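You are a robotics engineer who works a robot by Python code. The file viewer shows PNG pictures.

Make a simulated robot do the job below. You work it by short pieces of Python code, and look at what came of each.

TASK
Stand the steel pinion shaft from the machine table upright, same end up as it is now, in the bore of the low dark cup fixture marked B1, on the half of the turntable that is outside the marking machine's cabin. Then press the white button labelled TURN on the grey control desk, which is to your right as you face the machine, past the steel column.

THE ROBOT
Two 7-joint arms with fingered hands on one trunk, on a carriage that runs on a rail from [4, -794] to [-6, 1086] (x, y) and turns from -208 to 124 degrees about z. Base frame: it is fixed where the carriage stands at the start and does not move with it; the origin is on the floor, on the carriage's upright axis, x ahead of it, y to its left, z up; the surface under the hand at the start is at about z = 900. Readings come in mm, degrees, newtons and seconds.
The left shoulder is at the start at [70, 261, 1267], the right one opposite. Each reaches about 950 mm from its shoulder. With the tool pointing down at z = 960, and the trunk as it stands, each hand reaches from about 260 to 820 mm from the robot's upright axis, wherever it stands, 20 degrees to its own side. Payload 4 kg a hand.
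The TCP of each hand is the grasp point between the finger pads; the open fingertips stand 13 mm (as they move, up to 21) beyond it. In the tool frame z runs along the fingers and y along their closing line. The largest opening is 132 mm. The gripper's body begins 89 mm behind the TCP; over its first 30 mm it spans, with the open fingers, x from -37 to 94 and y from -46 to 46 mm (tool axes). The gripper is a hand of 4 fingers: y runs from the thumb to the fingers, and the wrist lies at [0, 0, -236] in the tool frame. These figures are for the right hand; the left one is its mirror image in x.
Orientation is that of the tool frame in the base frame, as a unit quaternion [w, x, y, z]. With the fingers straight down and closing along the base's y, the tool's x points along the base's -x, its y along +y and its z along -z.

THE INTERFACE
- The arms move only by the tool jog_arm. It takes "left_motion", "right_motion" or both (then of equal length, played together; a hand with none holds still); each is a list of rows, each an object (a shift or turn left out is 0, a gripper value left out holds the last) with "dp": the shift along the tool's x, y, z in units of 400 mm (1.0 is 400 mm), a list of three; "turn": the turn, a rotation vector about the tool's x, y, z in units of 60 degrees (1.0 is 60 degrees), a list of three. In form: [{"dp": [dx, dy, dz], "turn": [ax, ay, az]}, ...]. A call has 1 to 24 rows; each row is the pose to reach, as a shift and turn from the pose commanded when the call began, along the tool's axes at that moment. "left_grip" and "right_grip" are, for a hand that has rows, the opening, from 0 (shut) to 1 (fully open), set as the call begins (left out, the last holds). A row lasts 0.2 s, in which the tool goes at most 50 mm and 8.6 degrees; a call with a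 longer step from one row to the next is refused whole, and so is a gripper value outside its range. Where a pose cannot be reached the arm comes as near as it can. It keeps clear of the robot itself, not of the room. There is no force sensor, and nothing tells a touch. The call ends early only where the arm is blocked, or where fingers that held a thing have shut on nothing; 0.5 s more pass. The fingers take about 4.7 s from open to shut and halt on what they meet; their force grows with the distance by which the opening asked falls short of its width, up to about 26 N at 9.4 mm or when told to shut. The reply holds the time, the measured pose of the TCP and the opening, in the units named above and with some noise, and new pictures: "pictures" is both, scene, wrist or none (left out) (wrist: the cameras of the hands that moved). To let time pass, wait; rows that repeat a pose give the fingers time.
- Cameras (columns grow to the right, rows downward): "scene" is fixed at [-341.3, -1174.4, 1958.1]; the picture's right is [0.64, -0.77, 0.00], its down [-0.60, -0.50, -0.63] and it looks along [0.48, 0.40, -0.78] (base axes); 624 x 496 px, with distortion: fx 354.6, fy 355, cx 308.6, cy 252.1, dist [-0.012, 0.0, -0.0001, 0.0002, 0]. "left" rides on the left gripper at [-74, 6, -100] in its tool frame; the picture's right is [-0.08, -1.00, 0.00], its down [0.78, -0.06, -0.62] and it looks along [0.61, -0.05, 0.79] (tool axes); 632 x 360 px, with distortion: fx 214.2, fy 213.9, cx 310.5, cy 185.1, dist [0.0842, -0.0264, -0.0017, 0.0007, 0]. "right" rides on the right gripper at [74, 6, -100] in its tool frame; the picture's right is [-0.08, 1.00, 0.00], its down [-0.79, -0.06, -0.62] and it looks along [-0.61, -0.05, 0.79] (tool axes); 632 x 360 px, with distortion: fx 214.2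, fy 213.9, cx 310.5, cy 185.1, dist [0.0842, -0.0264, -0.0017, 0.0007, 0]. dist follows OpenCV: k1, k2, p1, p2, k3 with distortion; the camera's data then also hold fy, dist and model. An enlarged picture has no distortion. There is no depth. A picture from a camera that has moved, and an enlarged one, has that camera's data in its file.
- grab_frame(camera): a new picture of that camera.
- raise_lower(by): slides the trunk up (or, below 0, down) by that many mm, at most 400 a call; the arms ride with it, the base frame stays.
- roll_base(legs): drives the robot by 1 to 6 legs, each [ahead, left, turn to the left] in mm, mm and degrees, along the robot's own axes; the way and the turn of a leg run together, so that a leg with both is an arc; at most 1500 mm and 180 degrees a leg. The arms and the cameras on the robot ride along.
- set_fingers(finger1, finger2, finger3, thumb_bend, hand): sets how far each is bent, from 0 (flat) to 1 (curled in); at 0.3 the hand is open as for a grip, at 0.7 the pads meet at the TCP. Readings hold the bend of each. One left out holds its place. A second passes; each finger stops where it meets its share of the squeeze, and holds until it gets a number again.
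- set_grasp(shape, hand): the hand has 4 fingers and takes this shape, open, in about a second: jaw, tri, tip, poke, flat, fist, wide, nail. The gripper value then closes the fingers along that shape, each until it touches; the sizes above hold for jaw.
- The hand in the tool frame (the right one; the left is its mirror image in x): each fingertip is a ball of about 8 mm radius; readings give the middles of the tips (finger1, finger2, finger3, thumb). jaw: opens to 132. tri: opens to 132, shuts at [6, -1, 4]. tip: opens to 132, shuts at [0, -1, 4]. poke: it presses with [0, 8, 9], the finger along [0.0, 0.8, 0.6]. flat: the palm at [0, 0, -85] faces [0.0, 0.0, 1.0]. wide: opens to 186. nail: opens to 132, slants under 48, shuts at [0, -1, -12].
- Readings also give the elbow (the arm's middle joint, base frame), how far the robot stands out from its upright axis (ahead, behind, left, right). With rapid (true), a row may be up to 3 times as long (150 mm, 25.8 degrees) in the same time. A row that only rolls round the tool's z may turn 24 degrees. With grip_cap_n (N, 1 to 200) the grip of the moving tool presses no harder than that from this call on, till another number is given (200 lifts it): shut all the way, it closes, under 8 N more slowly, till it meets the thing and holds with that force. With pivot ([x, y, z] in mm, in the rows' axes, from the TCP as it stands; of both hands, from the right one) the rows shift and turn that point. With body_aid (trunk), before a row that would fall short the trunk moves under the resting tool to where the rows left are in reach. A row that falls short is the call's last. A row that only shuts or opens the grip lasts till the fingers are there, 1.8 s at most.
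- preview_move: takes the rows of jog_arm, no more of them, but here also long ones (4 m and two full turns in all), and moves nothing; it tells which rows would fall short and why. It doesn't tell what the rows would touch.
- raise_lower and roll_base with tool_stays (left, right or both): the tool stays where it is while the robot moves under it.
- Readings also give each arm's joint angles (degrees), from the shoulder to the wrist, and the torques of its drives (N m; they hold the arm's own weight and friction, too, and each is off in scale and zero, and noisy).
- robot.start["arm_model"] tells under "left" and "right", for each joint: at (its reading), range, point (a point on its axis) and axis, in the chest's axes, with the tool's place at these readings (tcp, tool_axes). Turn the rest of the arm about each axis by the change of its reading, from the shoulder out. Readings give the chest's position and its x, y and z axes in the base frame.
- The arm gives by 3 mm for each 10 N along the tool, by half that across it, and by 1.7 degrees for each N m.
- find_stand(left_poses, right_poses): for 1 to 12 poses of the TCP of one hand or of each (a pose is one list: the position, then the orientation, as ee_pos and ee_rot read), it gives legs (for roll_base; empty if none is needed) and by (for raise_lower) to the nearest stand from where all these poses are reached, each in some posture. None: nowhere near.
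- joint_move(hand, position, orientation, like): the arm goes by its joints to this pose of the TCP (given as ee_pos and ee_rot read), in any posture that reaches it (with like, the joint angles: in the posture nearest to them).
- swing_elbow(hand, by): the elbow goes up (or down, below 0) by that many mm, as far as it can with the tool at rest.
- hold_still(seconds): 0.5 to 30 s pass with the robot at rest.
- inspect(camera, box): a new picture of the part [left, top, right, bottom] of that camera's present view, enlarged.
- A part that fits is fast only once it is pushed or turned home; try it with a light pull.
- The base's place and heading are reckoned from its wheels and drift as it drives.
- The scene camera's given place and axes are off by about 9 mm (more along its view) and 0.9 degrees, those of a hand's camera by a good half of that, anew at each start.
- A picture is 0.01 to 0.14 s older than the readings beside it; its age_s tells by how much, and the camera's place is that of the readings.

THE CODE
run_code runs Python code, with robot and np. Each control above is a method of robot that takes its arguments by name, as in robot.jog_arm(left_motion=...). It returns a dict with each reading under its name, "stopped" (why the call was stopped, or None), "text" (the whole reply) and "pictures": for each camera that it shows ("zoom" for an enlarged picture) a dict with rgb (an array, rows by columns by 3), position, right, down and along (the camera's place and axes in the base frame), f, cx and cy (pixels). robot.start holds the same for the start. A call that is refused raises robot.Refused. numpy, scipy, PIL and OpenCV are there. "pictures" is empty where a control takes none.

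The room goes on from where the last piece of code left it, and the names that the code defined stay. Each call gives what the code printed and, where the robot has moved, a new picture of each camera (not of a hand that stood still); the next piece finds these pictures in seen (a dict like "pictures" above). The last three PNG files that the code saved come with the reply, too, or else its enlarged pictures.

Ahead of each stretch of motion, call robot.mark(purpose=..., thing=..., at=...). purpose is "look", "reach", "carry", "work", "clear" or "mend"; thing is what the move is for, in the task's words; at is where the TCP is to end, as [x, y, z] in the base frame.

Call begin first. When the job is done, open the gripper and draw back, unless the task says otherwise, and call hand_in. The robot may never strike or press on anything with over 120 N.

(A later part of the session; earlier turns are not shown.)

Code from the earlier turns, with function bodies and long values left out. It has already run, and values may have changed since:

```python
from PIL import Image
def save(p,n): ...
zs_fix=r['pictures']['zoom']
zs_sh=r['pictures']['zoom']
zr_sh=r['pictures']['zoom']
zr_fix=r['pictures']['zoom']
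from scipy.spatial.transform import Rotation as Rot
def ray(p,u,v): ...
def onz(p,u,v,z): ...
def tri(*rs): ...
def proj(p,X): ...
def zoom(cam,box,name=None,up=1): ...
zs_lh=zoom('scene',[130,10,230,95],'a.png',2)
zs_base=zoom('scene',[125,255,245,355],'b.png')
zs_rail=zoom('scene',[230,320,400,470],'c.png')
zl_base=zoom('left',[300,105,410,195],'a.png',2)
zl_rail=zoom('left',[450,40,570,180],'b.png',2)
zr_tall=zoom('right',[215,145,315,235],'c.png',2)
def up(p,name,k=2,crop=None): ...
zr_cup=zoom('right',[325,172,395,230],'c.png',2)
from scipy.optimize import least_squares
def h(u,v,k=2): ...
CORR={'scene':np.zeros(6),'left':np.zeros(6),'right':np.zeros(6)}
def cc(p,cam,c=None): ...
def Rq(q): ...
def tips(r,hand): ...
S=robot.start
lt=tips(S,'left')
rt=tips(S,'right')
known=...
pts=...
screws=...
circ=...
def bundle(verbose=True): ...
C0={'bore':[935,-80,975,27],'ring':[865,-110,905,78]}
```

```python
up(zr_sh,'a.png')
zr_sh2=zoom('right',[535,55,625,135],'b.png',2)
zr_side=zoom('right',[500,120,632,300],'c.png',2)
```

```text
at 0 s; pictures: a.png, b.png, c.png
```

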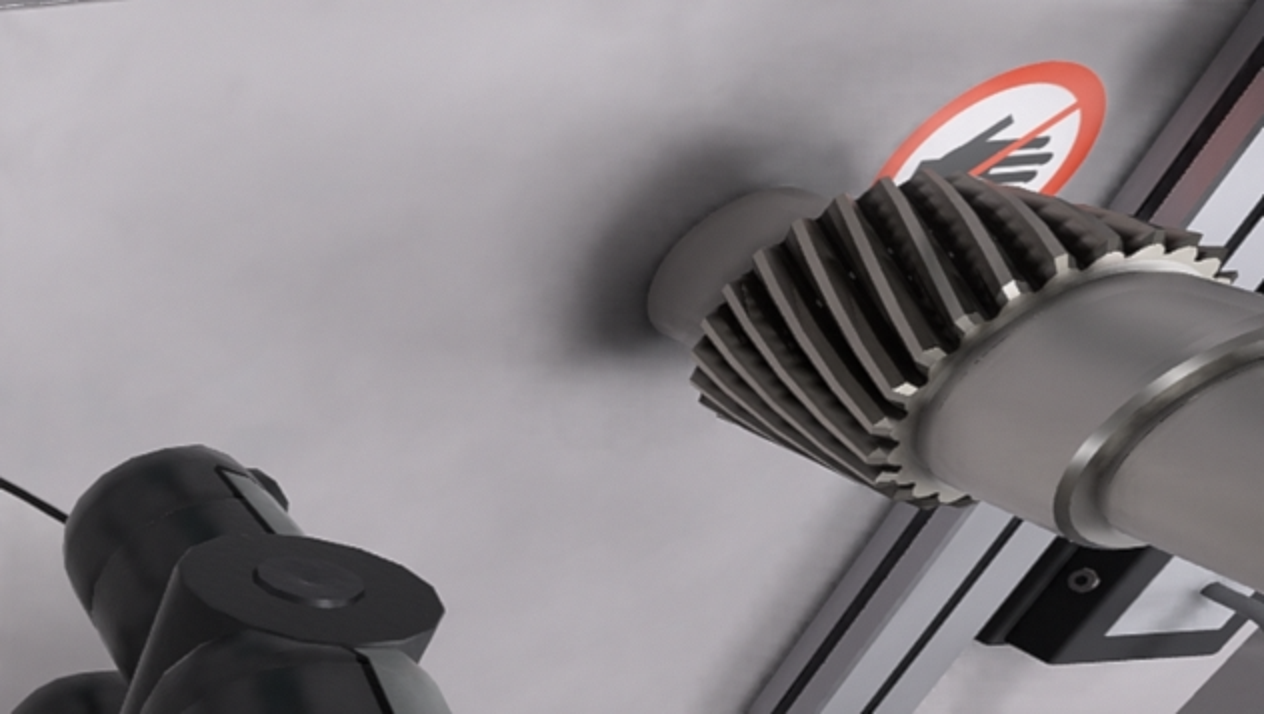

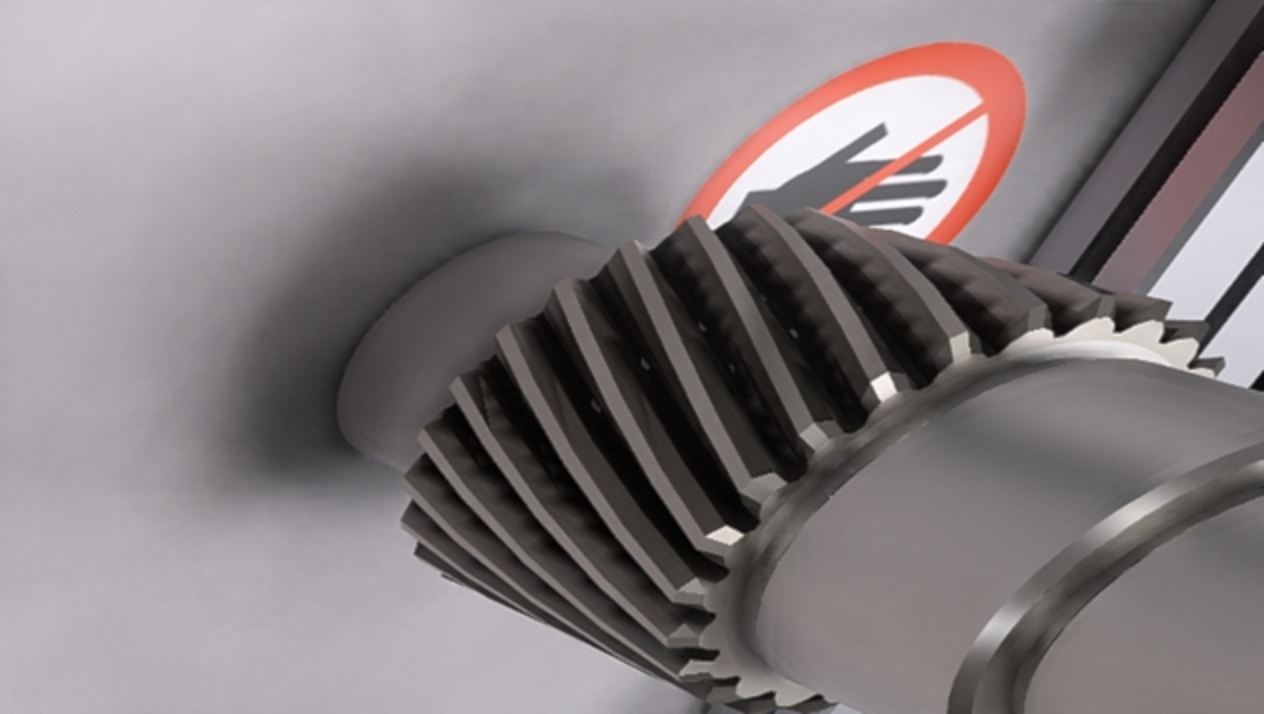

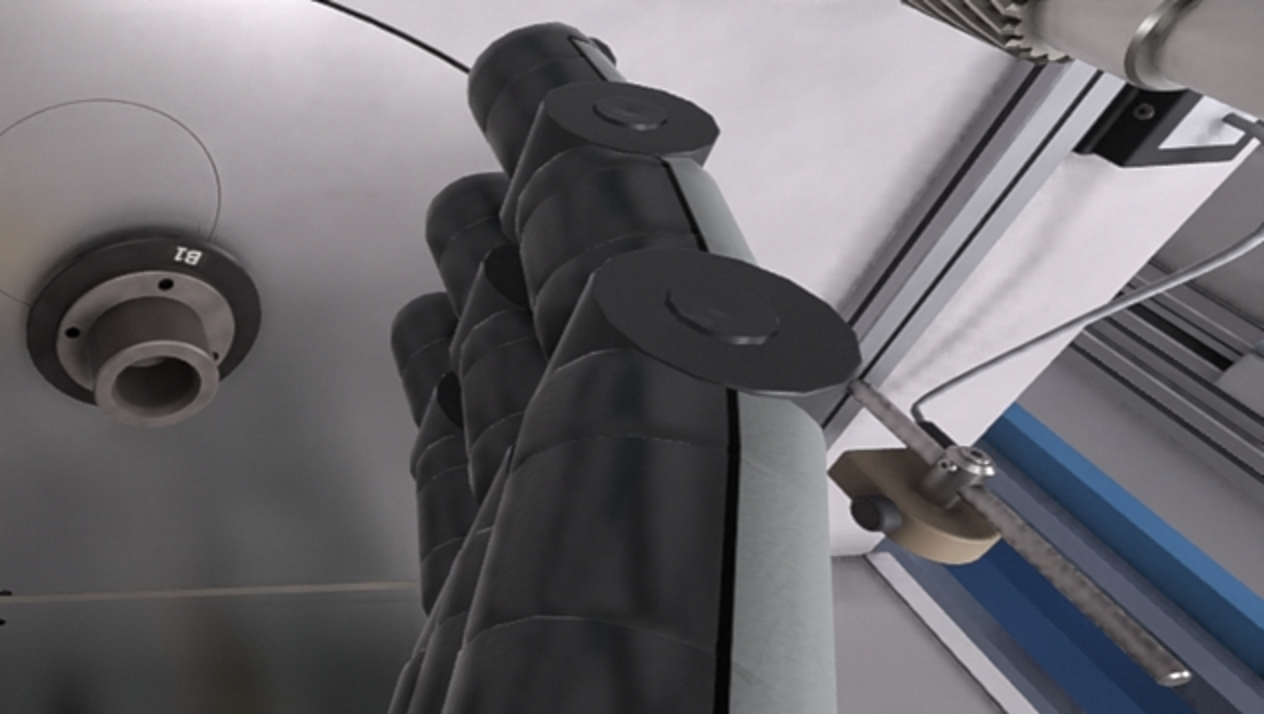

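```python
pts['jack']=[('scene',zs_sh,h(348,546)),('right',zr_sh,h(1083,580))]
pts['signbar']=[('scene',zs_sh,h(403,744.5)),('right',zr_sh2,h(986,107))]
pts['clamp2']=[('scene',zs_sh,h(934,88)),('right',zr_side,h(973,459))]
circ['sign']=[('scene',zs_sh,h(*uv)) for uv in[(387,745),(470,695),(450,783),(410,714),(410,774)]]+[('right',zr_sh2,h(*uv)) for uv in[(1027,105),(950,42),(686,216),(952,241),(800,101)]]
C0['sign']=[700,330,895,30]
L=bundle()
zs=cc(zs_sh,'scene');zr=cc(zr_sh2,'right');zr1=cc(zr_sh,'right')
zt=L['sign'][2]
def fitc(P):
    P=np.array(P)[:,:2];A=np.c_[2*P,np.ones(len(P))];s=np.linalg.lstsq(A,(P**2).sum(1),rcond=None)[0]
    return np.r_[s[:2],np.sqrt(s[2]+s[0]**2+s[1]**2)]
print('base',fitc([onz(zr,*h(*uv),zt+2) for uv in[(337,410),(348,443),(355,348),(400,298),(470,251),(540,232),(590,240)]]))
for z in(1050,1060,1070,1080): print(onz(zs,*h(533,294),z))
print('post foot',onz(zs,*h(230,683),zt+30),[onz(zs,*h(90,141),z) for z in (1100,1120,1140)])
```

```text
hole1 [930.7 -63.  913. ] [4.  3.  3.3]
hole2 [ 968.5 -118.   911.6] [4.1 2.9 3.2]
label [915.8 -49.4 904.6] [3.9 3.  3.3]
tall [ 890.6 -298.2 1023.6] [3.6 2.4 2.7]
scr [ 851.7 -266.7  905. ] [3.5 2.5 3.1]
r1 [ 138.7 -506.8   15. ] [2.  2.5 6.7]
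r2 [ 140.8 -942.6   15.5] [2.3 3.9 7.5]
r3 [ 126.1 -983.7   64.3] [2.3 4.  7.3]
r4 [-114.2 -983.    67.5] [2.2 3.9 7.7]
pl [ 233.4 -684.6   20.1] [2.3 3.  7. ]
jack [1008.2  812.6  663.4] [ 8.  11.6  8. ]
signbar [690.6 341.7 895.7] [3.3 4.6 3.7]
clamp2 [ 973.   331.5 1030.4] [19.3 22.3 13.6]
bore [977.3 -72.4 953.8  26.6] [4.2 3.1 3.1 0.3]
ring [ 892.7 -108.4  889.7   78.2] [3.7 2.9 3.1 0.4]
sign [707.3 325.1 896.3  28.8] [3.4 4.4 3.5 0.4]
{'scene': array([-0.01,  0.7 ,  0.4 , -2.62, -3.51, -3.77]), 'left': array([-0.32,  0.16,  0.18,  2.33,  0.39,  3.98]), 'right': array([-0.37,  0.71, -0.61, -2.32, -4.45,  9.77])} [252.57 202.38   0.28   0.76] [0.1  0.11 0.07 2.81 3.46 4.67 0.15 0.12 0.11 2.37 2.56 2.89 0.17 0.14
 0.13 2.65 1.76 2.86 5.1  0.8  1.34 1.39]
[-0.03  1.27  0.73 -0.52 -0.7  -0.38 -1.06  0.54  0.6   0.78  0.13  0.8
 -1.23  2.37 -2.02 -0.77 -1.48  1.95  0.42  0.59  0.72 -0.09  0.65 -0.01
 -1.11  0.18 -0.67  0.24  0.18  0.51 -0.56 -0.1  -0.5  -0.12  0.07 -0.35
  0.16  0.36  0.04  0.08 -0.23  0.26  0.37  0.06  0.21 -0.13  0.22  0.06
  0.43  0.12  0.24  0.02 -0.13 -0.08 -0.26  0.04  0.1  -0.57 -0.04  0.3
  0.14 -0.03 -0.04 -0.1   0.16 -0.14  0.03 -0.12 -0.04  0.04 -0.01  0.03
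  0.29 -0.22  0.07 -0.19 -0.77  1.21 -0.1   1.13  0.99 -0.89  0.32 -1.1
  0.25 -0.07  0.08  0.19 -0.2   0.02  0.23 -0.09 -0.21  0.2  -0.31  0.12
  0.29 -0.28  0.23 -0.07 -0.28  0.27  0.18 -0.07 -0.15  0.15  0.79  1.29
  1.18  0.92 -0.56 -0.59 -0.31 -0.13  0.11 -0.89 -0.31 -1.2  -0.28  0.72
 -0.46 -1.07  0.1   0.44  0.8  -0.25  1.25 -0.03  0.3  -0.25 -0.06 -0.51
 -0.65 -0.05 -0.18 -0.    0.16 -0.61 -0.18  0.15  0.2  -0.25  0.56  0.15]
base [730.7 266.9  23. ]
[ 754.2  299.1 1050. ]
[ 742.2  283.  1060. ]
[ 730.2  266.9 1070. ]
[ 718.2  250.8 1080. ]
post foot [648.5 374.7 926.3] [array([ 669.9,  408.3, 1100. ]), array([ 646.5,  371.7, 1120. ]), array([ 623. ,  335.1, 1140. ])]
at 0 s; pictures: none, as the robot has not moved
```

```python
pts.pop('jack')
L=bundle()
zs=cc(zs_sh,'scene');zr=cc(zr_sh2,'right');zr1=cc(zr_sh,'right')
zt=L['sign'][2]
for zt in (L['sign'][2],895,900):
  print('base',fitc([onz(zr,*h(*uv),zt+2) for uv in[(337,410),(348,443),(355,348),(400,298),(470,251),(540,232),(590,240)]]))
for z in(1050,1060,1070,1080): print(onz(zs,*h(533,294),z))
print('post foot',onz(zs,*h(230,683),zt+30),[onz(zs,*h(90,141),z) for z in (1100,1120,1140)])
print([onz(zs,*h(348,546),z) for z in (910,930)],[onz(zr1,*h(1083,580),z) for z in (910,930)])
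```

```text
hole1 [923.6 -68.3 918.5] [4.  3.  3.3]
hole2 [ 960.2 -123.8  917.8] [4.2 3.  3.3]
label [909.  -54.6 910. ] [3.9 3.1 3.3]
tall [ 884.1 -302.5 1028.3] [3.7 2.5 2.8]
scr [ 844.1 -271.3  910.4] [3.7 2.6 3.2]
r1 [ 138.9 -505.7   18. ] [2.  2.5 6.7]
r2 [ 141.1 -940.5   18.8] [2.3 3.9 7.5]
r3 [ 126.5 -981.6   67.5] [2.3 4.  7.3]
r4 [-113.1 -981.1   70.7] [2.2 4.  7.6]
pl [ 233.4 -683.1   23.2] [2.3 3.  7. ]
signbar [690.5 342.1 896. ] [3.4 4.7 3.7]
clamp2 [1051.2  422.3  974.5] [37.4 43.2 26.6]
bore [969.9 -78.  959.2  26.4] [4.2 3.1 3.1 0.3]
ring [ 885.7 -113.4  895.3   77.9] [3.8 2.9 3.2 0.4]
sign [706.7 324.8 897.2  28.7] [3.5 4.5 3.6 0.4]
{'scene': array([ 0.08,  0.59,  0.42,  0.13, -0.96, -0.73]), 'left': array([-0.35,  0.18,  0.18,  2.42,  0.57,  4.02]), 'right': array([-0.01, -0.18, -0.34,  0.6 , -3.38,  0.64])} [254.68 202.1    0.54   0.76] [0.1  0.12 0.07 2.85 3.47 4.7  0.15 0.12 0.11 2.36 2.56 2.89 0.17 0.2
 0.15 2.71 1.69 3.22 5.1  0.8  1.34 1.39]
[ 0.15  1.07  0.76  0.03 -0.19 -0.07 -1.16  0.59  0.6   0.81  0.19  0.8
 -0.02 -0.59 -1.13  0.2  -1.13  0.13  0.44  0.66  0.73 -0.03  0.64  0.05
 -1.2   0.09 -0.83 -0.31  0.36  0.51 -0.23  0.01 -0.19 -0.02  0.31 -0.29
  0.27  0.38 -0.01  0.06 -0.47  0.23 -0.    0.01 -0.07 -0.22  0.18  0.04
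  0.4   0.12  0.23  0.02 -0.11 -0.07 -0.22  0.05  0.14 -0.55 -0.02  0.31
  0.14 -0.03 -0.07 -0.13  0.28 -0.25  0.06 -0.2  -0.    0.   -0.    0.
  0.38 -0.29  0.08 -0.25 -0.35  0.53 -0.05  0.51  0.35 -0.31  0.11 -0.39
  0.27 -0.07  0.07  0.19 -0.21  0.03  0.25 -0.1  -0.23  0.22 -0.29  0.12
  0.28 -0.27  0.15 -0.04 -0.17  0.17  0.23 -0.08 -0.19  0.18 -0.39 -0.37
 -0.2  -0.07  0.05  0.28  0.19  0.36 -0.01  0.45 -0.52 -0.77  0.23  0.4
  0.34 -0.11  0.81 -0.09  0.25 -0.22  0.08 -0.21 -0.47 -0.15  0.07  0.25
  0.19 -0.24 -0.08 -0.1   0.14 -0.18 -0.01 -0.04]
base [729.8 266.5  23.2]
base [730.6 268.8  23.3]
base [728.8 263.7  23. ]
[ 754.3  299.8 1050. ]
[ 742.3  283.6 1060. ]
[ 730.2  267.4 1070. ]
[ 718.2  251.2 1080. ]
post foot [645.3 370.3 930. ] [array([ 670.2,  409.2, 1100. ]), array([ 646.7,  372.3, 1120. ]), array([ 623.2,  335.5, 1140. ])]
[array([753. , 439.1, 910. ]), array([732.2, 408.4, 930. ])] [array([846.4, 439.6, 910. ]), array([833.3, 410.6, 930. ])]
at 0 s; pictures: none, as the robot has not moved
```

```python
from PIL import ImageDraw
def ring(c,r,ax=(0,0,1),n=90):
    ax=np.array(ax,float);ax/=np.linalg.norm(ax);a=np.cross(ax,[1,0,0]);a/=np.linalg.norm(a);b=np.cross(ax,a)
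    t=np.linspace(0,2*np.pi,n,endpoint=False)
    return np.array(c)+r*(np.outer(np.cos(t),a)+np.outer(np.sin(t),b))
def over(p,cam,sets,name,k=2,crop=None,gam=1):
    q=cc(p,cam);im=Image.fromarray((255*(p['rgb']/255.)**gam).astype(np.uint8));ox=oy=0
    if crop: im=im.crop(crop);ox,oy=crop[:2]
    im=im.resize((im.width*k,im.height*k),Image.BICUBIC);d=ImageDraw.Draw(im)
    cols=['red','lime','cyan','yellow','magenta','orange']
    for i,P in enumerate(sets):
        for u,v in proj(q,P):
            u=(u-ox+.5)*k-.5;v=(v-oy+.5)*k-.5
            if abs(u)<1e4 and abs(v)<1e4: d.ellipse([u-1,v-1,u+1,v+1],fill=cols[i%6])
    im.save(name)
sx,sy=730.1,267.1
prof=[(899,22.7),(937,35),(995,35),(1030,27.5),(1068,22.5)]
sets=[ring([sx,sy,z],r,n=50) for z,r in prof]
over(zs_sh,'scene',sets,'a.png',4,(200,115,390,375));over(zr_sh,'right',sets,'b.png',4,(300,60,632,320))
b=L['bore']
over(zr_cup,'right',[ring(b[:3],b[3],n=40),ring(b[:3]-[0,0,5],24,n=40),ring(b[:3]-[0,0,42],24,n=40),ring(b[:3]-[0,0,2],37,n=40)],'c.png',5,(215,180,435,345),gam=.6)
```

```text
at 0 s; pictures: a.png, b.png, c.png
```

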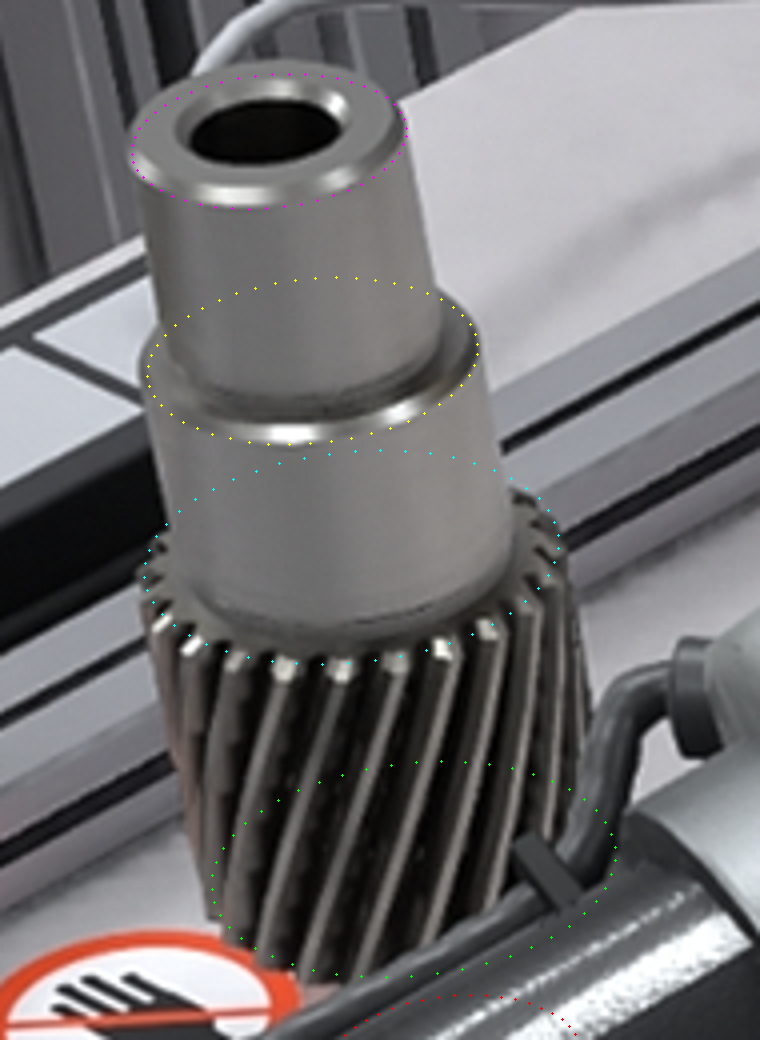

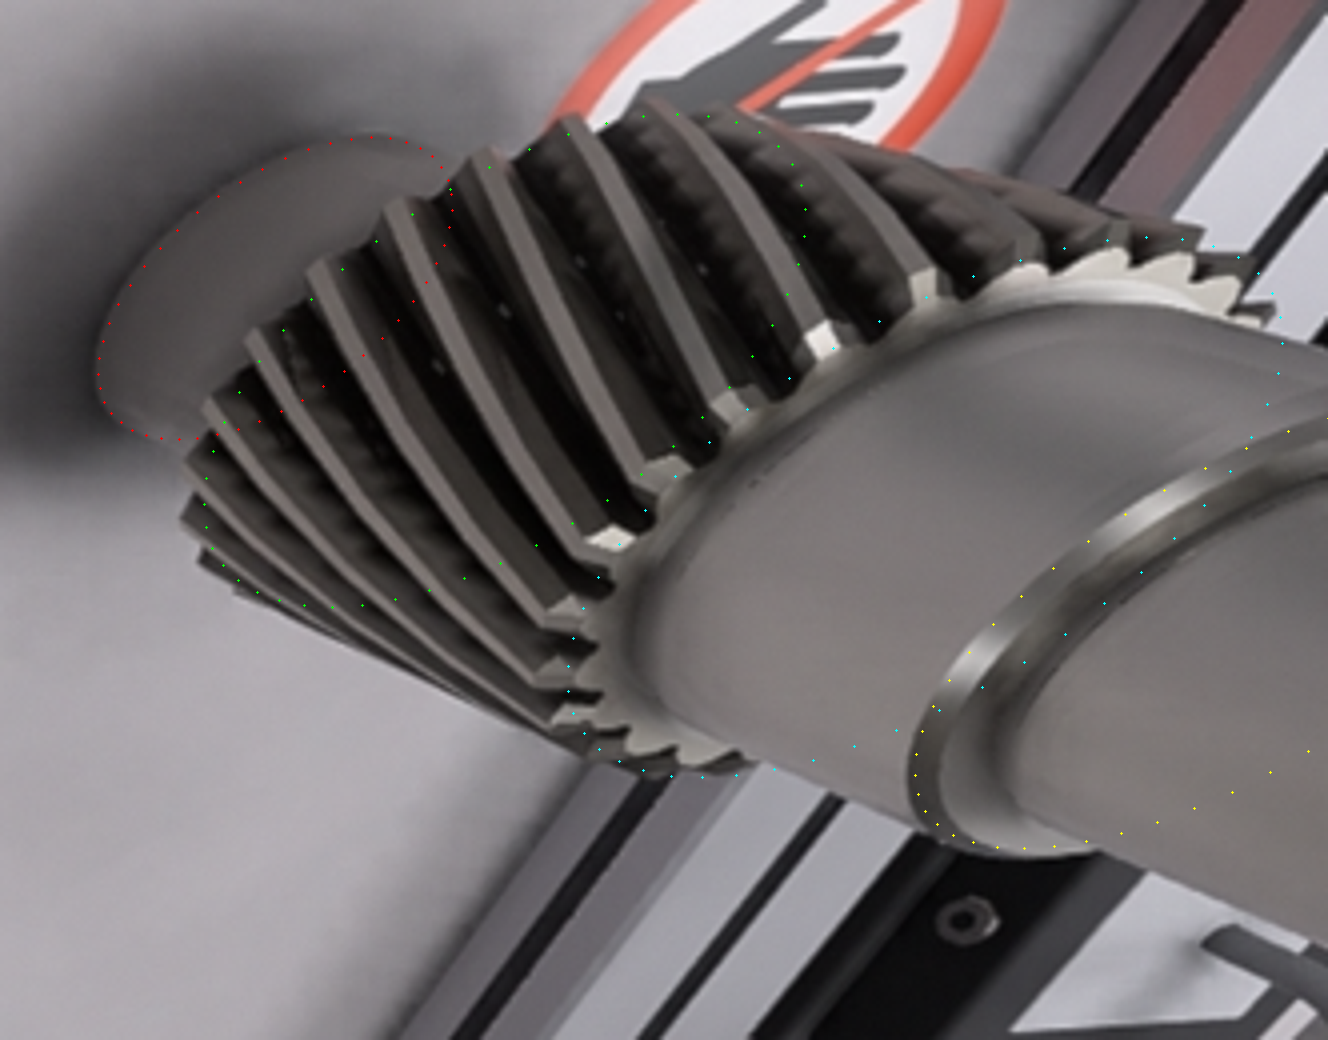

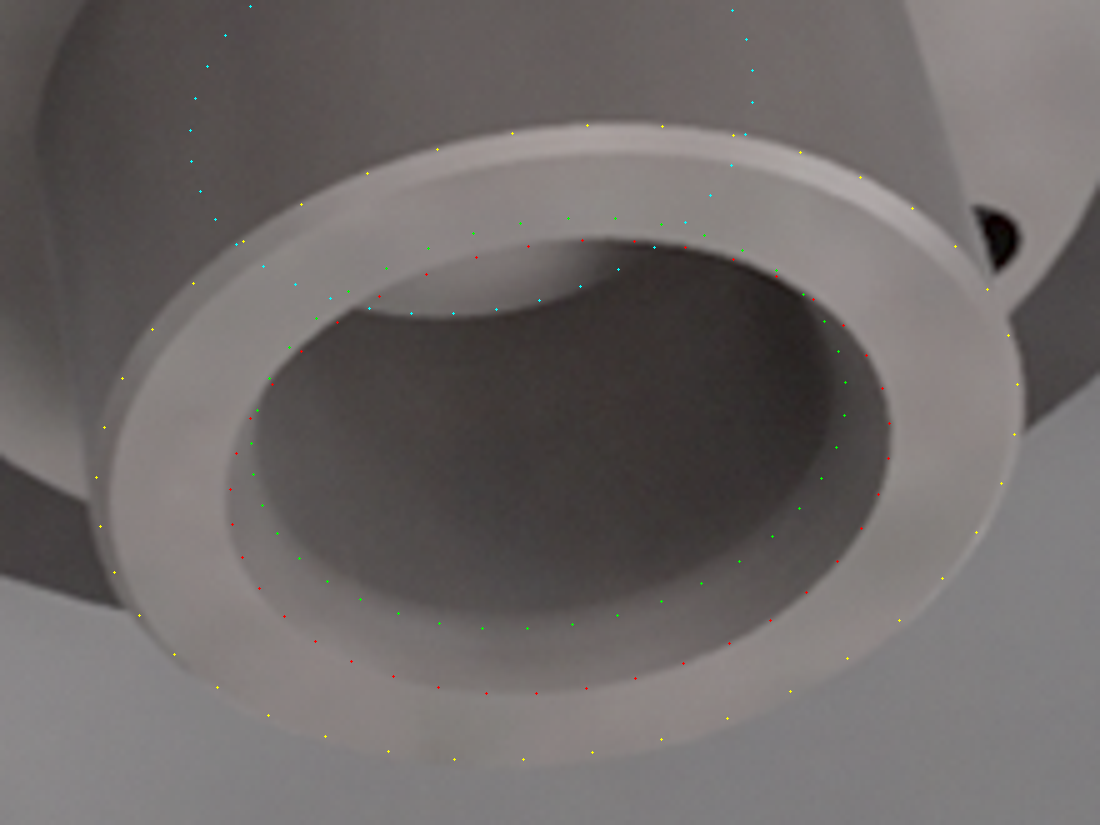

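```python
def onp(p,u,v,i,val):
    o,d=ray(p,u,v);return o+d*(val-o[i])/d[i]
print('clamp',onp(zs,*h(160,395),1,372),'clamp end',onp(zs,*h(112,412),1,372))
for y in (335,345,355,365):
    print(y,'lens',onp(zs,*h(292,386),1,y),'body br',onp(zs,*h(325,470),1,y),'body top',onp(zs,*h(250,275),1,y))
print('profile',onz(zs,*h(190,802),897),onz(zs,*h(120,765),897),onz(zs,*h(490,645),897),onz(zs,*h(2,652),897),onz(zs,*h(370,850),897))
q=cc(zs_rail,'scene');print('col R',[onz(q,u,v,22) for u,v in[(328,143),(404,196),(459,125)]])
q=cc(zl_rail,'left');print('col R',[onz(q,*h(u,v),22) for u,v in[(526,300),(620,143),(750,150)]],'desk post',[onz(q,*h(u,v),12) for u,v in[(746,640),(800,575),(868,578)]])
q=cc(S['pictures']['left'],'left');print('col L',[onz(q,u,v,22) for u,v in[(199,77),(190,35),(228,101)]])
q=cc(S['pictures']['scene'],'scene');print('col L',[onz(q,u,v,22) for u,v in[(145,228),(167,214),(145,246),(195,210)]])
q=cc(S['pictures']['right'],'right');print('table edge',[onz(q,u,v,897) for u,v in[(100,84),(300,66),(500,42),(600,32)]],'centre',onz(q,308,269,896))
# finger joints in the right tool frame
Rr=Rq(S['right_ee_rot']);pr=np.array(S['right_ee_pos'])
for n,(u,v),x in[('PIP',(508,201),33),('DIP',(481,150),33),('tPIP',(187,253),11),('tDIP',(190,203),11),('tip',(459,142),23),('ttip',(202,193),0)]:
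    o,d=ray(q,u,v);o=Rr.T@(o-pr);d=Rr.T@d;print(n,o+d*(x-o[0])/d[0])
zs_desk=zoom('scene',[335,360,545,496],'a.png',2)
zoom('left',[0,0,260,260],'b.png',2);
```

```text
clamp [ 648.1  372.  1033.7] clamp end [ 628.3  372.  1035.9]
335 lens [ 675.3  335.  1038.1] body br [ 680.4  335.  1006.2] body top [ 669.4  335.  1078.6]
345 lens [ 682.  345. 1032.] body br [687.2 345.  999.9] body top [ 676.   345.  1072.8]
355 lens [ 688.7  355.  1025.9] body br [693.9 355.  993.6] body top [ 682.7  355.  1067. ]
365 lens [ 695.5  365.  1019.8] body br [700.7 365.  987.3] body top [ 689.4  365.  1061.1]
profile [617.1 370.4 897. ] [616.8 408.2 897. ] [753.8 366.1 897. ] [638.  500.4 897. ] [637.3 298.  897. ]
col R [array([ 296. , -750.3,   22. ]), array([ 304. , -903.1,   22. ]), array([ 462.9, -906. ,   22. ])]
col R [array([ 301.7, -747.5,   22. ]), array([ 461.3, -754.7,   22. ]), array([ 465.7, -893.5,   22. ])] desk post [array([ -116.4, -1317.4,    12. ]), array([  -13.5, -1318.5,    12. ]), array([  -10.9, -1411.9,    12. ])]
col L [array([299.4, 866.8,  22. ]), array([481.2, 861.6,  22. ]), array([188.3, 734.7,  22. ])]
col L [array([292.4, 890.9,  22. ]), array([486.3, 883.9,  22. ]), array([188.7, 742.3,  22. ]), array([650.5, 750.5,  22. ])]
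table edge [array([ 650.6, -565.6,  897. ]), array([ 641.3, -199.4,  897. ]), array([637.6, 127.5, 897. ]), array([636.2, 278.2, 897. ])] centre [1304.1 -239.8  896. ]
PIP [ 33.   55.1 -52.2]
DIP [ 33.   63.8 -25.5]
tPIP [ 11.  -44.9 -49.3]
tDIP [ 11.  -56.6 -21.5]
tip [23.  72.2 -0.7]
ttip [  0.  -63.9  -0.6]
at 0 s; pictures: a.png, b.png
```

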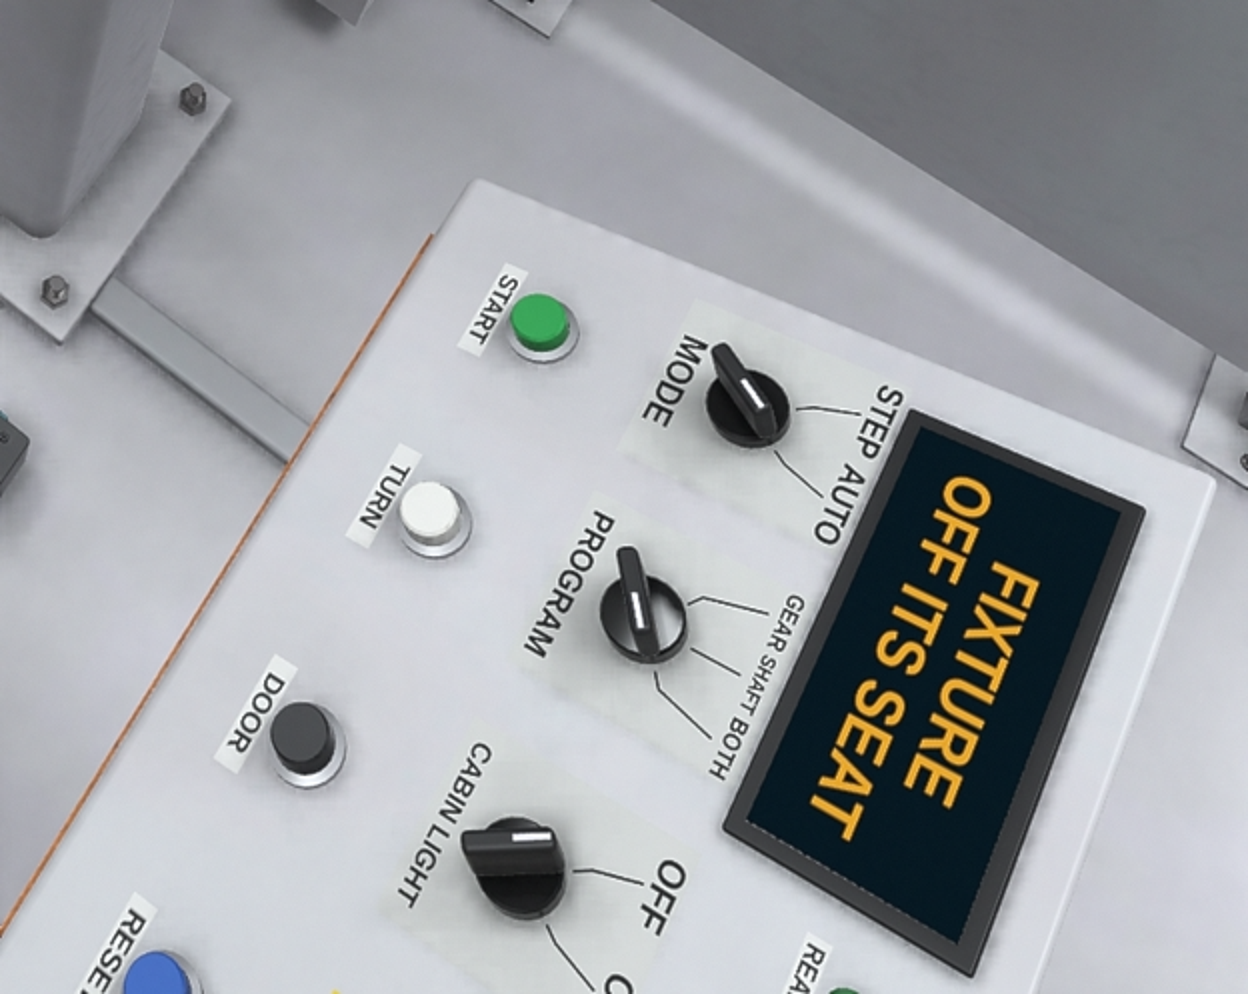

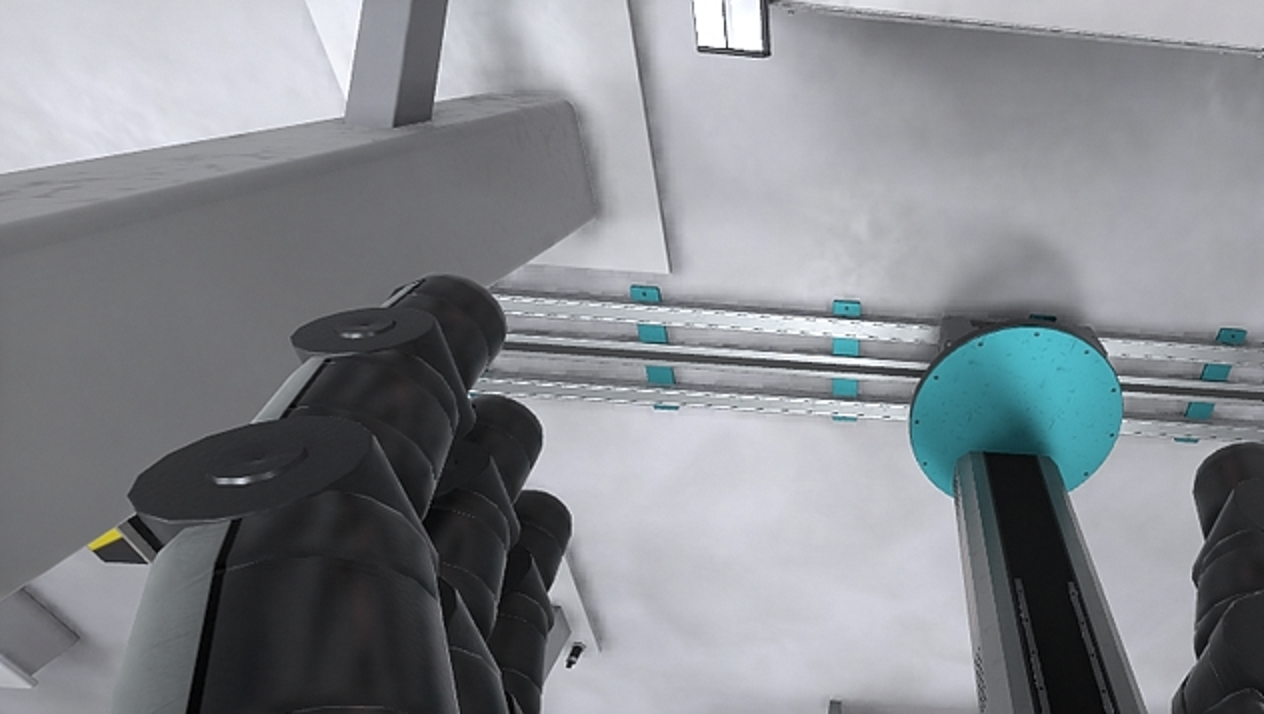

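```python
def sph(p,cam,c,r):
    q=cc(p,cam);return ring(c,r,ax=np.array(c)-q['position']+[0,1e-3,0],n=30)
over(S['pictures']['left'],'left',[sph(S['pictures']['left'],'left',t,8) for t in lt],'a.png',2,gam=.6)
over(S['pictures']['right'],'right',[sph(S['pictures']['right'],'right',t,8) for t in rt],'b.png',2,gam=.6)
over(zs_lh,'scene',[sph(zs_lh,'scene',t,8) for t in lt],'c.png',4,(180,140,420,430),gam=.6)
q=cc(zs_lh,'scene');Rl=Rq(S['left_ee_rot']);pl=np.array(S['left_ee_pos'])
for n,(u,v),x in[('PIP',(427,581),33),('DIP',(438,660),33),('tPIP',(668,651),11),('tDIP',(717,746),11),('tbase',(620,515),0),('base3',(462,500),23)]:
    o,d=ray(q,*h(u,v));o=Rl.T@(o-pl);d=Rl.T@d;print(n,o+d*(x-o[0])/d[0])
```

```text
PIP [ 33.   59.9 -50.5]
DIP [ 33.   69.3 -18.8]
tPIP [ 11.  -55.8 -49. ]
tDIP [ 11.  -71.9 -18.8]
tbase [  0.  -30.3 -86.8]
base3 [ 23.   35.5 -82.5]
at 0 s; pictures: a.png, b.png, c.png
```

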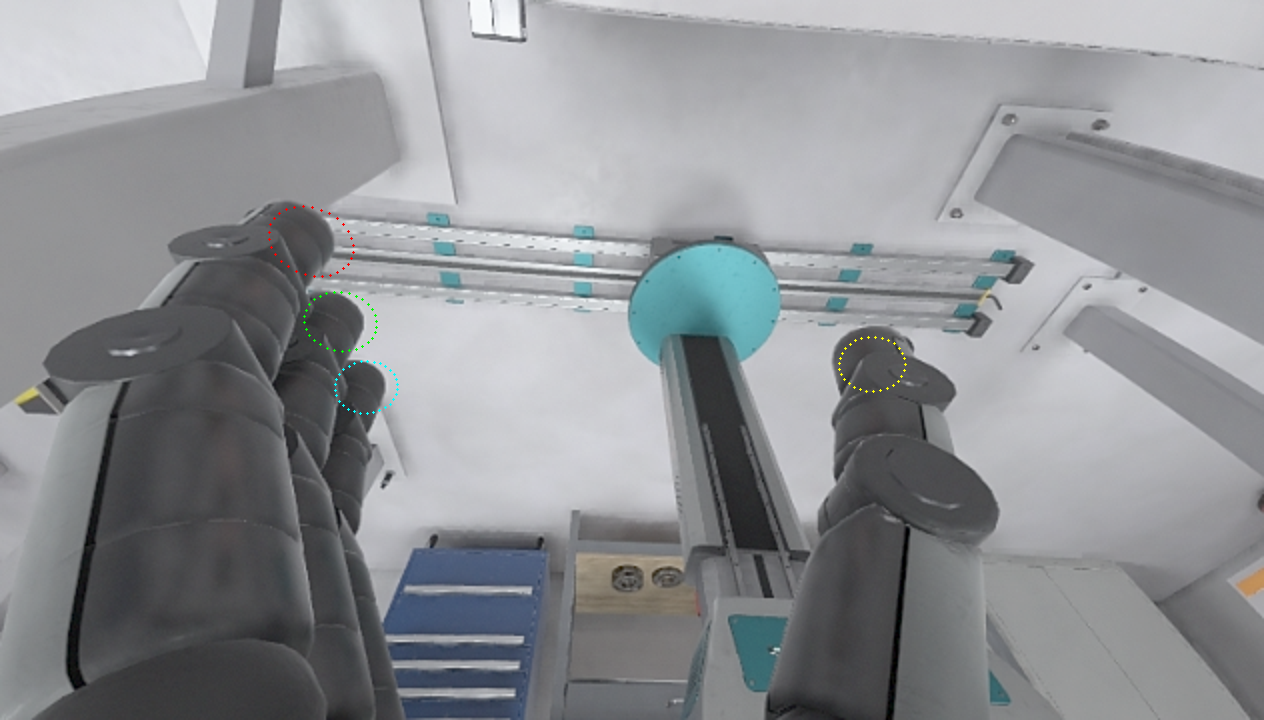

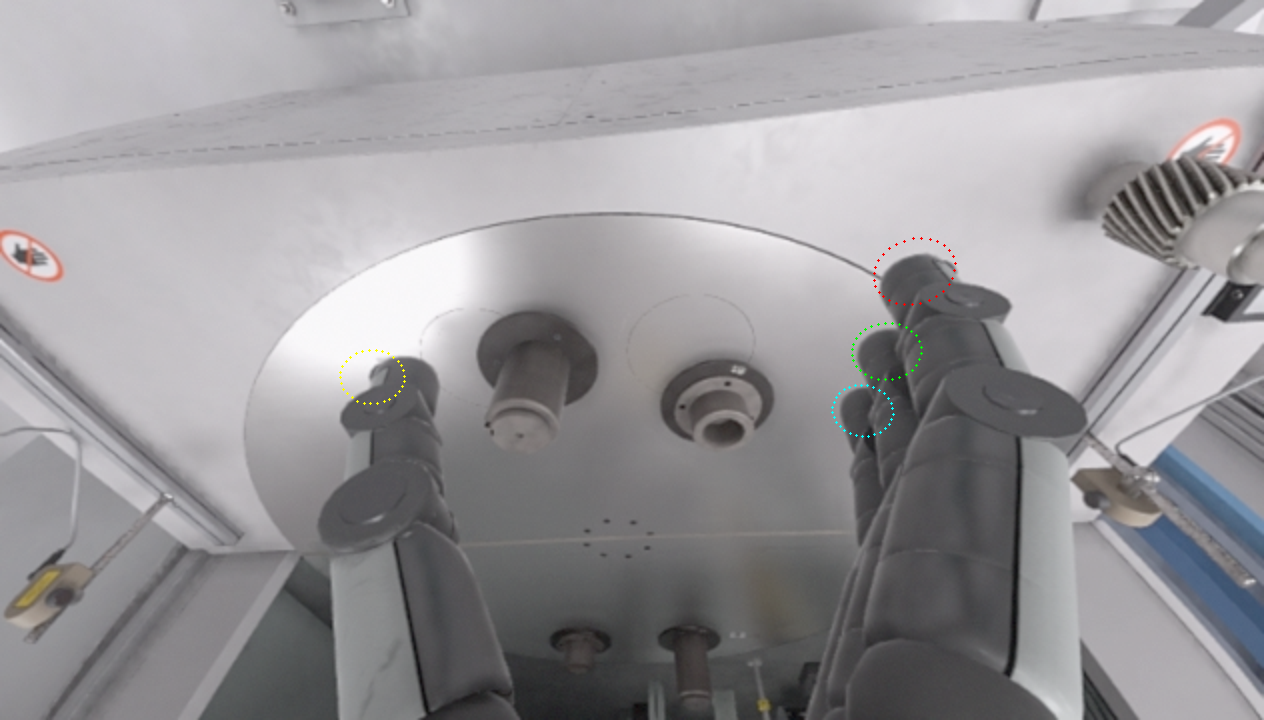

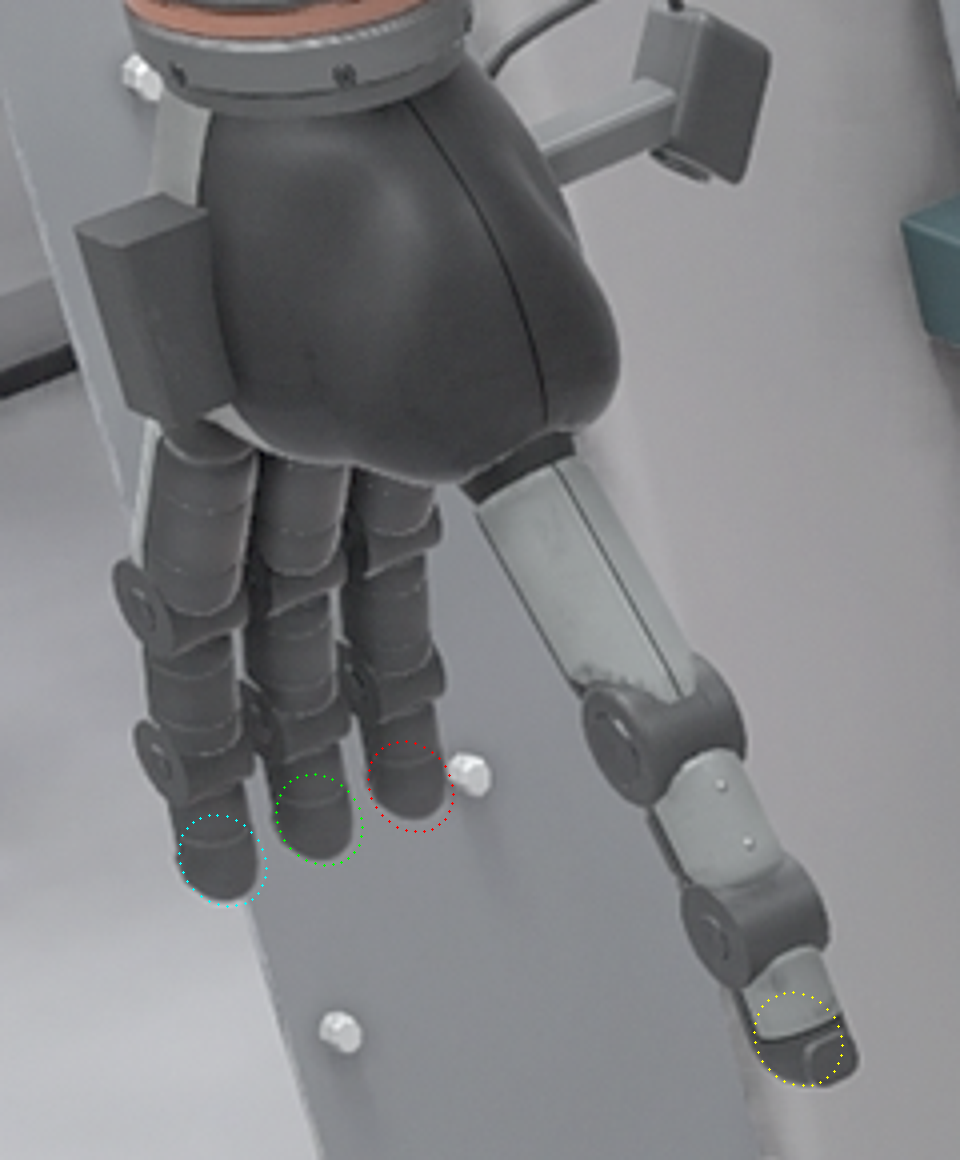

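```python
from scipy.interpolate import CubicSpline, PchipInterpolator
from scipy.spatial.transform import Slerp
def Rz(a): return Rot.from_euler('z',a,degrees=True).as_matrix()
def Ry(a): return Rot.from_euler('y',a,degrees=True).as_matrix()
RDOWN=np.diag([-1.,1,-1])
def Lside(head,pitch=0): return Rz(head)@Ry(-90+pitch)@RDOWN   # pitch>0: fingers lower
def quat(R): q=Rot.from_matrix(R).as_quat();return [q[3],q[0],q[1],q[2]]
def rows(p0,R0,poses):
    return [{'dp':(R0.T@(np.array(p)-p0)/400).tolist(),'turn':(np.degrees(Rot.from_matrix(R0.T@R).as_rotvec())/60).tolist()} for p,R in poses]
def steps(p0,R0,poses):
    P=[(p0,R0)]+list(poses)
    return np.array([[np.linalg.norm(np.array(b[0])-a[0]),np.degrees(Rot.from_matrix(a[1].T@b[1]).magnitude())] for a,b in zip(P,P[1:])])
def ease(n,a=.25):
    t=np.linspace(0,1,2001);v=np.minimum(1,np.minimum(t,1-t)/a);s=np.cumsum(v);s/=s[-1]
    return np.interp(np.arange(1,n+1)/n,t,s)
def bez(P,s):
    P=np.array(P,float);t=np.linspace(0,1,400)[:,None];n=len(P)-1
    from math import comb
    C=sum(comb(n,i)*t**i*(1-t)**(n-i)*P[i] for i in range(n+1));l=np.r_[0,np.cumsum(np.linalg.norm(np.diff(C,axis=0),axis=1))]
    return np.array([[np.interp(k*l[-1],l,C[:,j]) for j in range(3)] for k in s])
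def show(r,hands=('left',)):
    print('t',r['time'],'stopped',r['stopped'],'base',r['robot x, y, heading'],'chest',r['chest position'])
    for hd in hands:
        R=Rq(r[hd+'_ee_rot'])
        print(hd,r[hd+'_ee_pos'],'x',np.round(R[:,0],3).tolist(),'z',np.round(R[:,2],3).tolist(),'w',r[hd+'_width'],'bend',r[hd+'_bend'])
        print(' q',r[hd+'_joint angles'],'tau',r[hd+'_joint torques'],'elbow',r[hd+'_elbow'],'tips',r[hd+'_fingertips'])
print(Lside(10))
HD=10;u=np.array([np.cos(np.radians(HD)),np.sin(np.radians(HD)),0])
shaft=np.array([730.1,267.1,965]);pre=shaft-95*u;gr=shaft+38*u
p0=np.array(S['left_ee_pos']);s=ease(16)
P=bez([p0-[0,0,100],[560,255,1060],pre-70*u+[0,0,5],pre],s)
sl=Slerp([0,1],Rot.from_matrix([RDOWN,Lside(HD)]))
path=[(p,sl(min(1,k)).as_matrix()) for p,k in zip(P,s)]
print(steps(p0-[0,0,100],RDOWN,path).T)
r=robot.preview_move(left_motion=rows(p0-[0,0,100],RDOWN,path+[(gr,Lside(HD)),(gr+[0,0,90],Lside(HD))]));print(r['text'])
print(robot.find_stand(left_poses=[[1006,-90,985]+quat(Lside(-19)),[1006,-90,1050]+quat(Lside(-19))])['text'])
# desk plane from its edges
q=cc(zs_desk,'scene')
def pln(a,b): n=np.cross(ray(q,*h(*a))[1],ray(q,*h(*b))[1]);return n/np.linalg.norm(n)
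d1=np.cross(pln((432,236),(2,935)),pln((1145,510),(974,976)));d1/=np.linalg.norm(d1)
d2=np.cross(pln((481,178),(1212,478)),pln((724,827),(971,976)));d2/=np.linalg.norm(d2)
print(d1.round(3).tolist(),d2.round(3).tolist(),d1@d2)
nrm=np.cross(d1,d2);nrm*=np.sign(nrm[2])/np.linalg.norm(nrm);print(nrm.round(3).tolist())
for z in(950,1000,1050,1100):
    B=onz(q,*h(435,522),z)
    def ond(u,v): o,d=ray(q,*h(u,v));return o+d*((B-o)@nrm)/(d@nrm)
    print(B,ond(476,176),ond(1218,480),ond(545,333),np.linalg.norm(ond(398,522)-ond(472,522)))
```

```text
[[-0.  -0.2  1. ]
 [-0.   1.   0.2]
 [-1.   0.  -0. ]]
[[ 2.2  6.5 10.8 15.1 17.3 17.3 17.3 17.3 17.3 17.3 17.3 17.2 15.1 10.8
   6.5  2.1]
 [ 0.9  2.8  4.7  6.6  7.5  7.5  7.5  7.5  7.5  7.5  7.5  7.5  6.6  4.7
   2.8  0.9]]
left hand would fall short: row 13, 14, 15, 16, 17, 18 (row 13: joint 3, 5 at its end (1 is at the shoulder); short by 5.0 mm and 2.0 degrees; another posture of the arm reaches the last pose; with body_aid the robot looks for a place from which the rows are in reach)
left fingertips at the last pose, as now bent (base frame): [[760.0, 348.0, 1178.0], [760.0, 348.0, 1155.0], [760.0, 348.0, 1132.0], [785.0, 200.0, 1155.0]]
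legs: [[0.0, 0.0, -60.0]]
by: -100.0
[-1.0, -0.008, 0.005] [0.005, 0.877, -0.48] -0.013973267318368182
[0.001, 0.48, 0.877]
[    0.5 -1240.7   950. ] [  168.7 -1180.1   916.6] [  167.4 -1466.4  1073.4] [  105.6 -1241.    950.1] 32.51167599358338
[  -16.4 -1237.4  1000. ] [  143.5 -1179.8   968.3] [  142.2 -1451.9  1117.3] [   83.4 -1237.7  1000.1] 30.901018018561455
[  -33.3 -1234.1  1050. ] [  118.2 -1179.5  1019.9] [  117.  -1437.5  1161.2] [   61.3 -1234.4  1050.1] 29.290360043539625
[  -50.2 -1230.8  1100. ] [   93.  -1179.2  1071.6] [   91.8 -1423.   1205. ] [   39.2 -1231.1  1100.1] 27.67970206851765
at 0 s; pictures: scene
```

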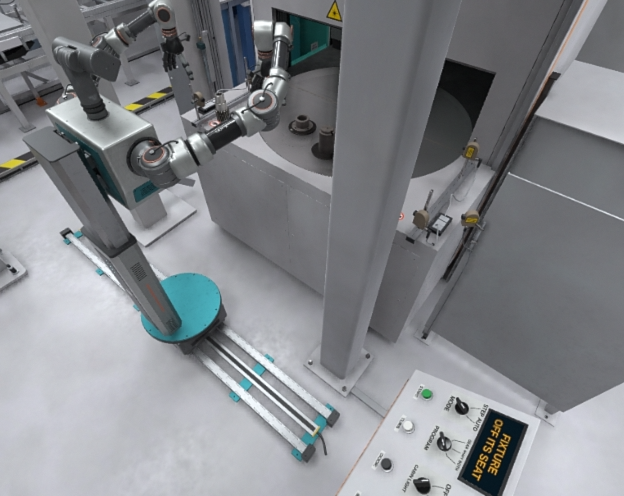

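```python
AM=S['arm_model']
def fk(hand,q,full=False):
    m=AM[hand];R=np.eye(3);t=np.zeros(3);P=[]
    for i in range(7):
        a=np.array(m['axis'][i]);a=a/np.linalg.norm(a);p=np.array(m['point'][i]);P.append(R@p+t)
        Ri=Rot.from_rotvec(a*np.radians(q[i]-m['at'][i])).as_matrix()
        t=R@(p-Ri@p)+t;R=R@Ri
    T=np.array(m['tool_axes']).T
    return (R@np.array(m['tcp'])+t,R@T,np.array(P))
def ik(hand,p,R,q0,w=0.02,lim=True):
    rg=np.array(AM[hand]['range']);q0=np.array(q0,float)
    def f(q):
        a,B,_=fk(hand,q);return np.r_[a-p,5*np.degrees(Rot.from_matrix(R.T@B).as_rotvec()),w*(q-q0)]
    s=least_squares(f,np.clip(q0,rg[:,0]+.01,rg[:,1]-.01) if lim else q0,bounds=(rg[:,0],rg[:,1]) if lim else (-np.inf,np.inf),max_nfev=60)
    return s.x,np.linalg.norm(s.fun[:6])
def tochest(p,R,y=0,hd=0,z=1266.3): return Rz(-hd)@(np.array(p)-[0,y,z]),Rz(-hd)@R
rng=np.random.default_rng(0)
def sols(hand,p,R,y=0,hd=0,z=1266.3,n=25):
    rg=np.array(AM[hand]['range']);out=[]
    for i in range(n):
        q,e=ik(hand,*tochest(p,R,y,hd,z),rng.uniform(rg[:,0],rg[:,1]),w=.005)
        if e<1: out.append(np.r_[q,Rz(hd)@fk(hand,q)[2][3]+[0,y,z]])
    return np.array(sorted(out,key=lambda o:(o[5]>0,o[-1])))
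np.set_printoptions(linewidth=160)
print('L grasp');print(sols('left',gr,Lside(HD),z=1166))
print('L place');print(sols('left',[1006,-90,985],Lside(-19),hd=-30,z=1166))
```

```text
L grasp
[[  31.7   28.1  -44.7   91.1  -43.6  -49.5  172.   267.   417.3  889.3]
 [  31.7   28.1  -44.7   91.1  -43.6  -49.5  172.   267.   417.3  889.3]
 [  31.7   28.1  -44.7   91.1  -43.6  -49.5  172.   267.   417.3  889.3]
 [  45.6   38.5  -68.2   92.   -37.9  -59.2 -172.   299.4  470.2  957.6]
 [  55.3   41.7  -82.6   92.7  -34.2  -63.7 -163.8  318.   485.5  998.9]
 [  57.3   42.1  -85.5   92.8  -33.4  -64.5 -162.2  321.7  487.4 1007.2]
 [  21.1    8.2   -2.6  102.8  164.    36.3  -68.3  232.2  312.9  833.1]
 [  21.1    8.2   -2.6  102.8  164.    36.3  -68.2  232.2  312.9  833.1]
 [  22.1  -19.    24.1   96.2 -164.    24.2 -130.3  230.5  151.7  846.5]
 [  22.1  -19.    24.1   96.2 -164.    24.2 -130.3  230.5  151.7  846.5]
 [  22.1  -19.    24.1   96.2 -164.    24.2 -130.3  230.5  151.7  846.5]
 [  23.4  -22.9   28.1   95.  -158.    23.8 -140.8  234.   129.9  856.6]
 [  23.5  -23.    28.3   94.9 -157.8   23.8 -141.1  234.2  129.1  857. ]
 [  23.5  -23.    28.3   94.9 -157.8   23.8 -141.1  234.2  129.1  857. ]
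 [  23.5  -23.    28.3   94.9 -157.8   23.8 -141.1  234.2  129.1  857. ]
 [  33.7   31.8  -32.8  104.4  155.8   53.   -29.8  272.5  442.7  909.6]
 [  43.1   38.4  -47.8  104.3  156.5   59.1  -17.7  294.9  474.2  956.8]]
L place
[[  47.1   15.4  -13.5   45.9  -61.8   -9.8  172.   484.1  127.8  942.4]
 [  47.1   15.4  -13.5   45.9  -61.8   -9.8  172.   484.1  127.8  942.4]
 [  48.7    0.    11.6   53.1  -16.8  -11.2   97.8  454.2   46.6  943. ]
 [  80.9   36.3 -116.9   49.7  -34.   -35.9 -123.9  559.1  207.1 1101.9]
 [  46.5   15.7    4.4   52.8 -161.7   10.9 -100.5  486.1  139.6  942.1]
 [  46.5   16.3    3.1   53.3 -164.    11.4  -96.9  487.5  142.9  943.1]
 [  46.5   16.3    3.1   53.3 -164.    11.4  -96.9  487.5  143.   943.1]
 [  46.5   16.3    3.1   53.3 -164.    11.4  -96.9  487.5  143.   943.1]
 [  46.5   16.3    3.1   53.3 -164.    11.4  -96.9  487.5  143.   943.1]
 [  54.8   32.   -35.    60.7  164.    23.3  -28.9  525.4  208.5  999.3]
 [  54.8   32.   -35.    60.7  164.    23.3  -28.9  525.4  208.5  999.3]
 [  72.4   38.2  -76.    61.5  160.5   33.3    7.2  553.7  220.2 1079.2]
 [  74.1   38.2  -79.5   61.5  160.7   34.1    9.8  555.4  218.9 1086.2]
 [  77.4   38.   -86.3   61.4  161.2   35.4   14.6  558.2  215.4 1099.4]
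 [  78.4   37.9  -88.6   61.3  161.5   35.9   16.1  559.1  214.  1103.8]]
at 0 s; pictures: none, as the robot has not moved
```

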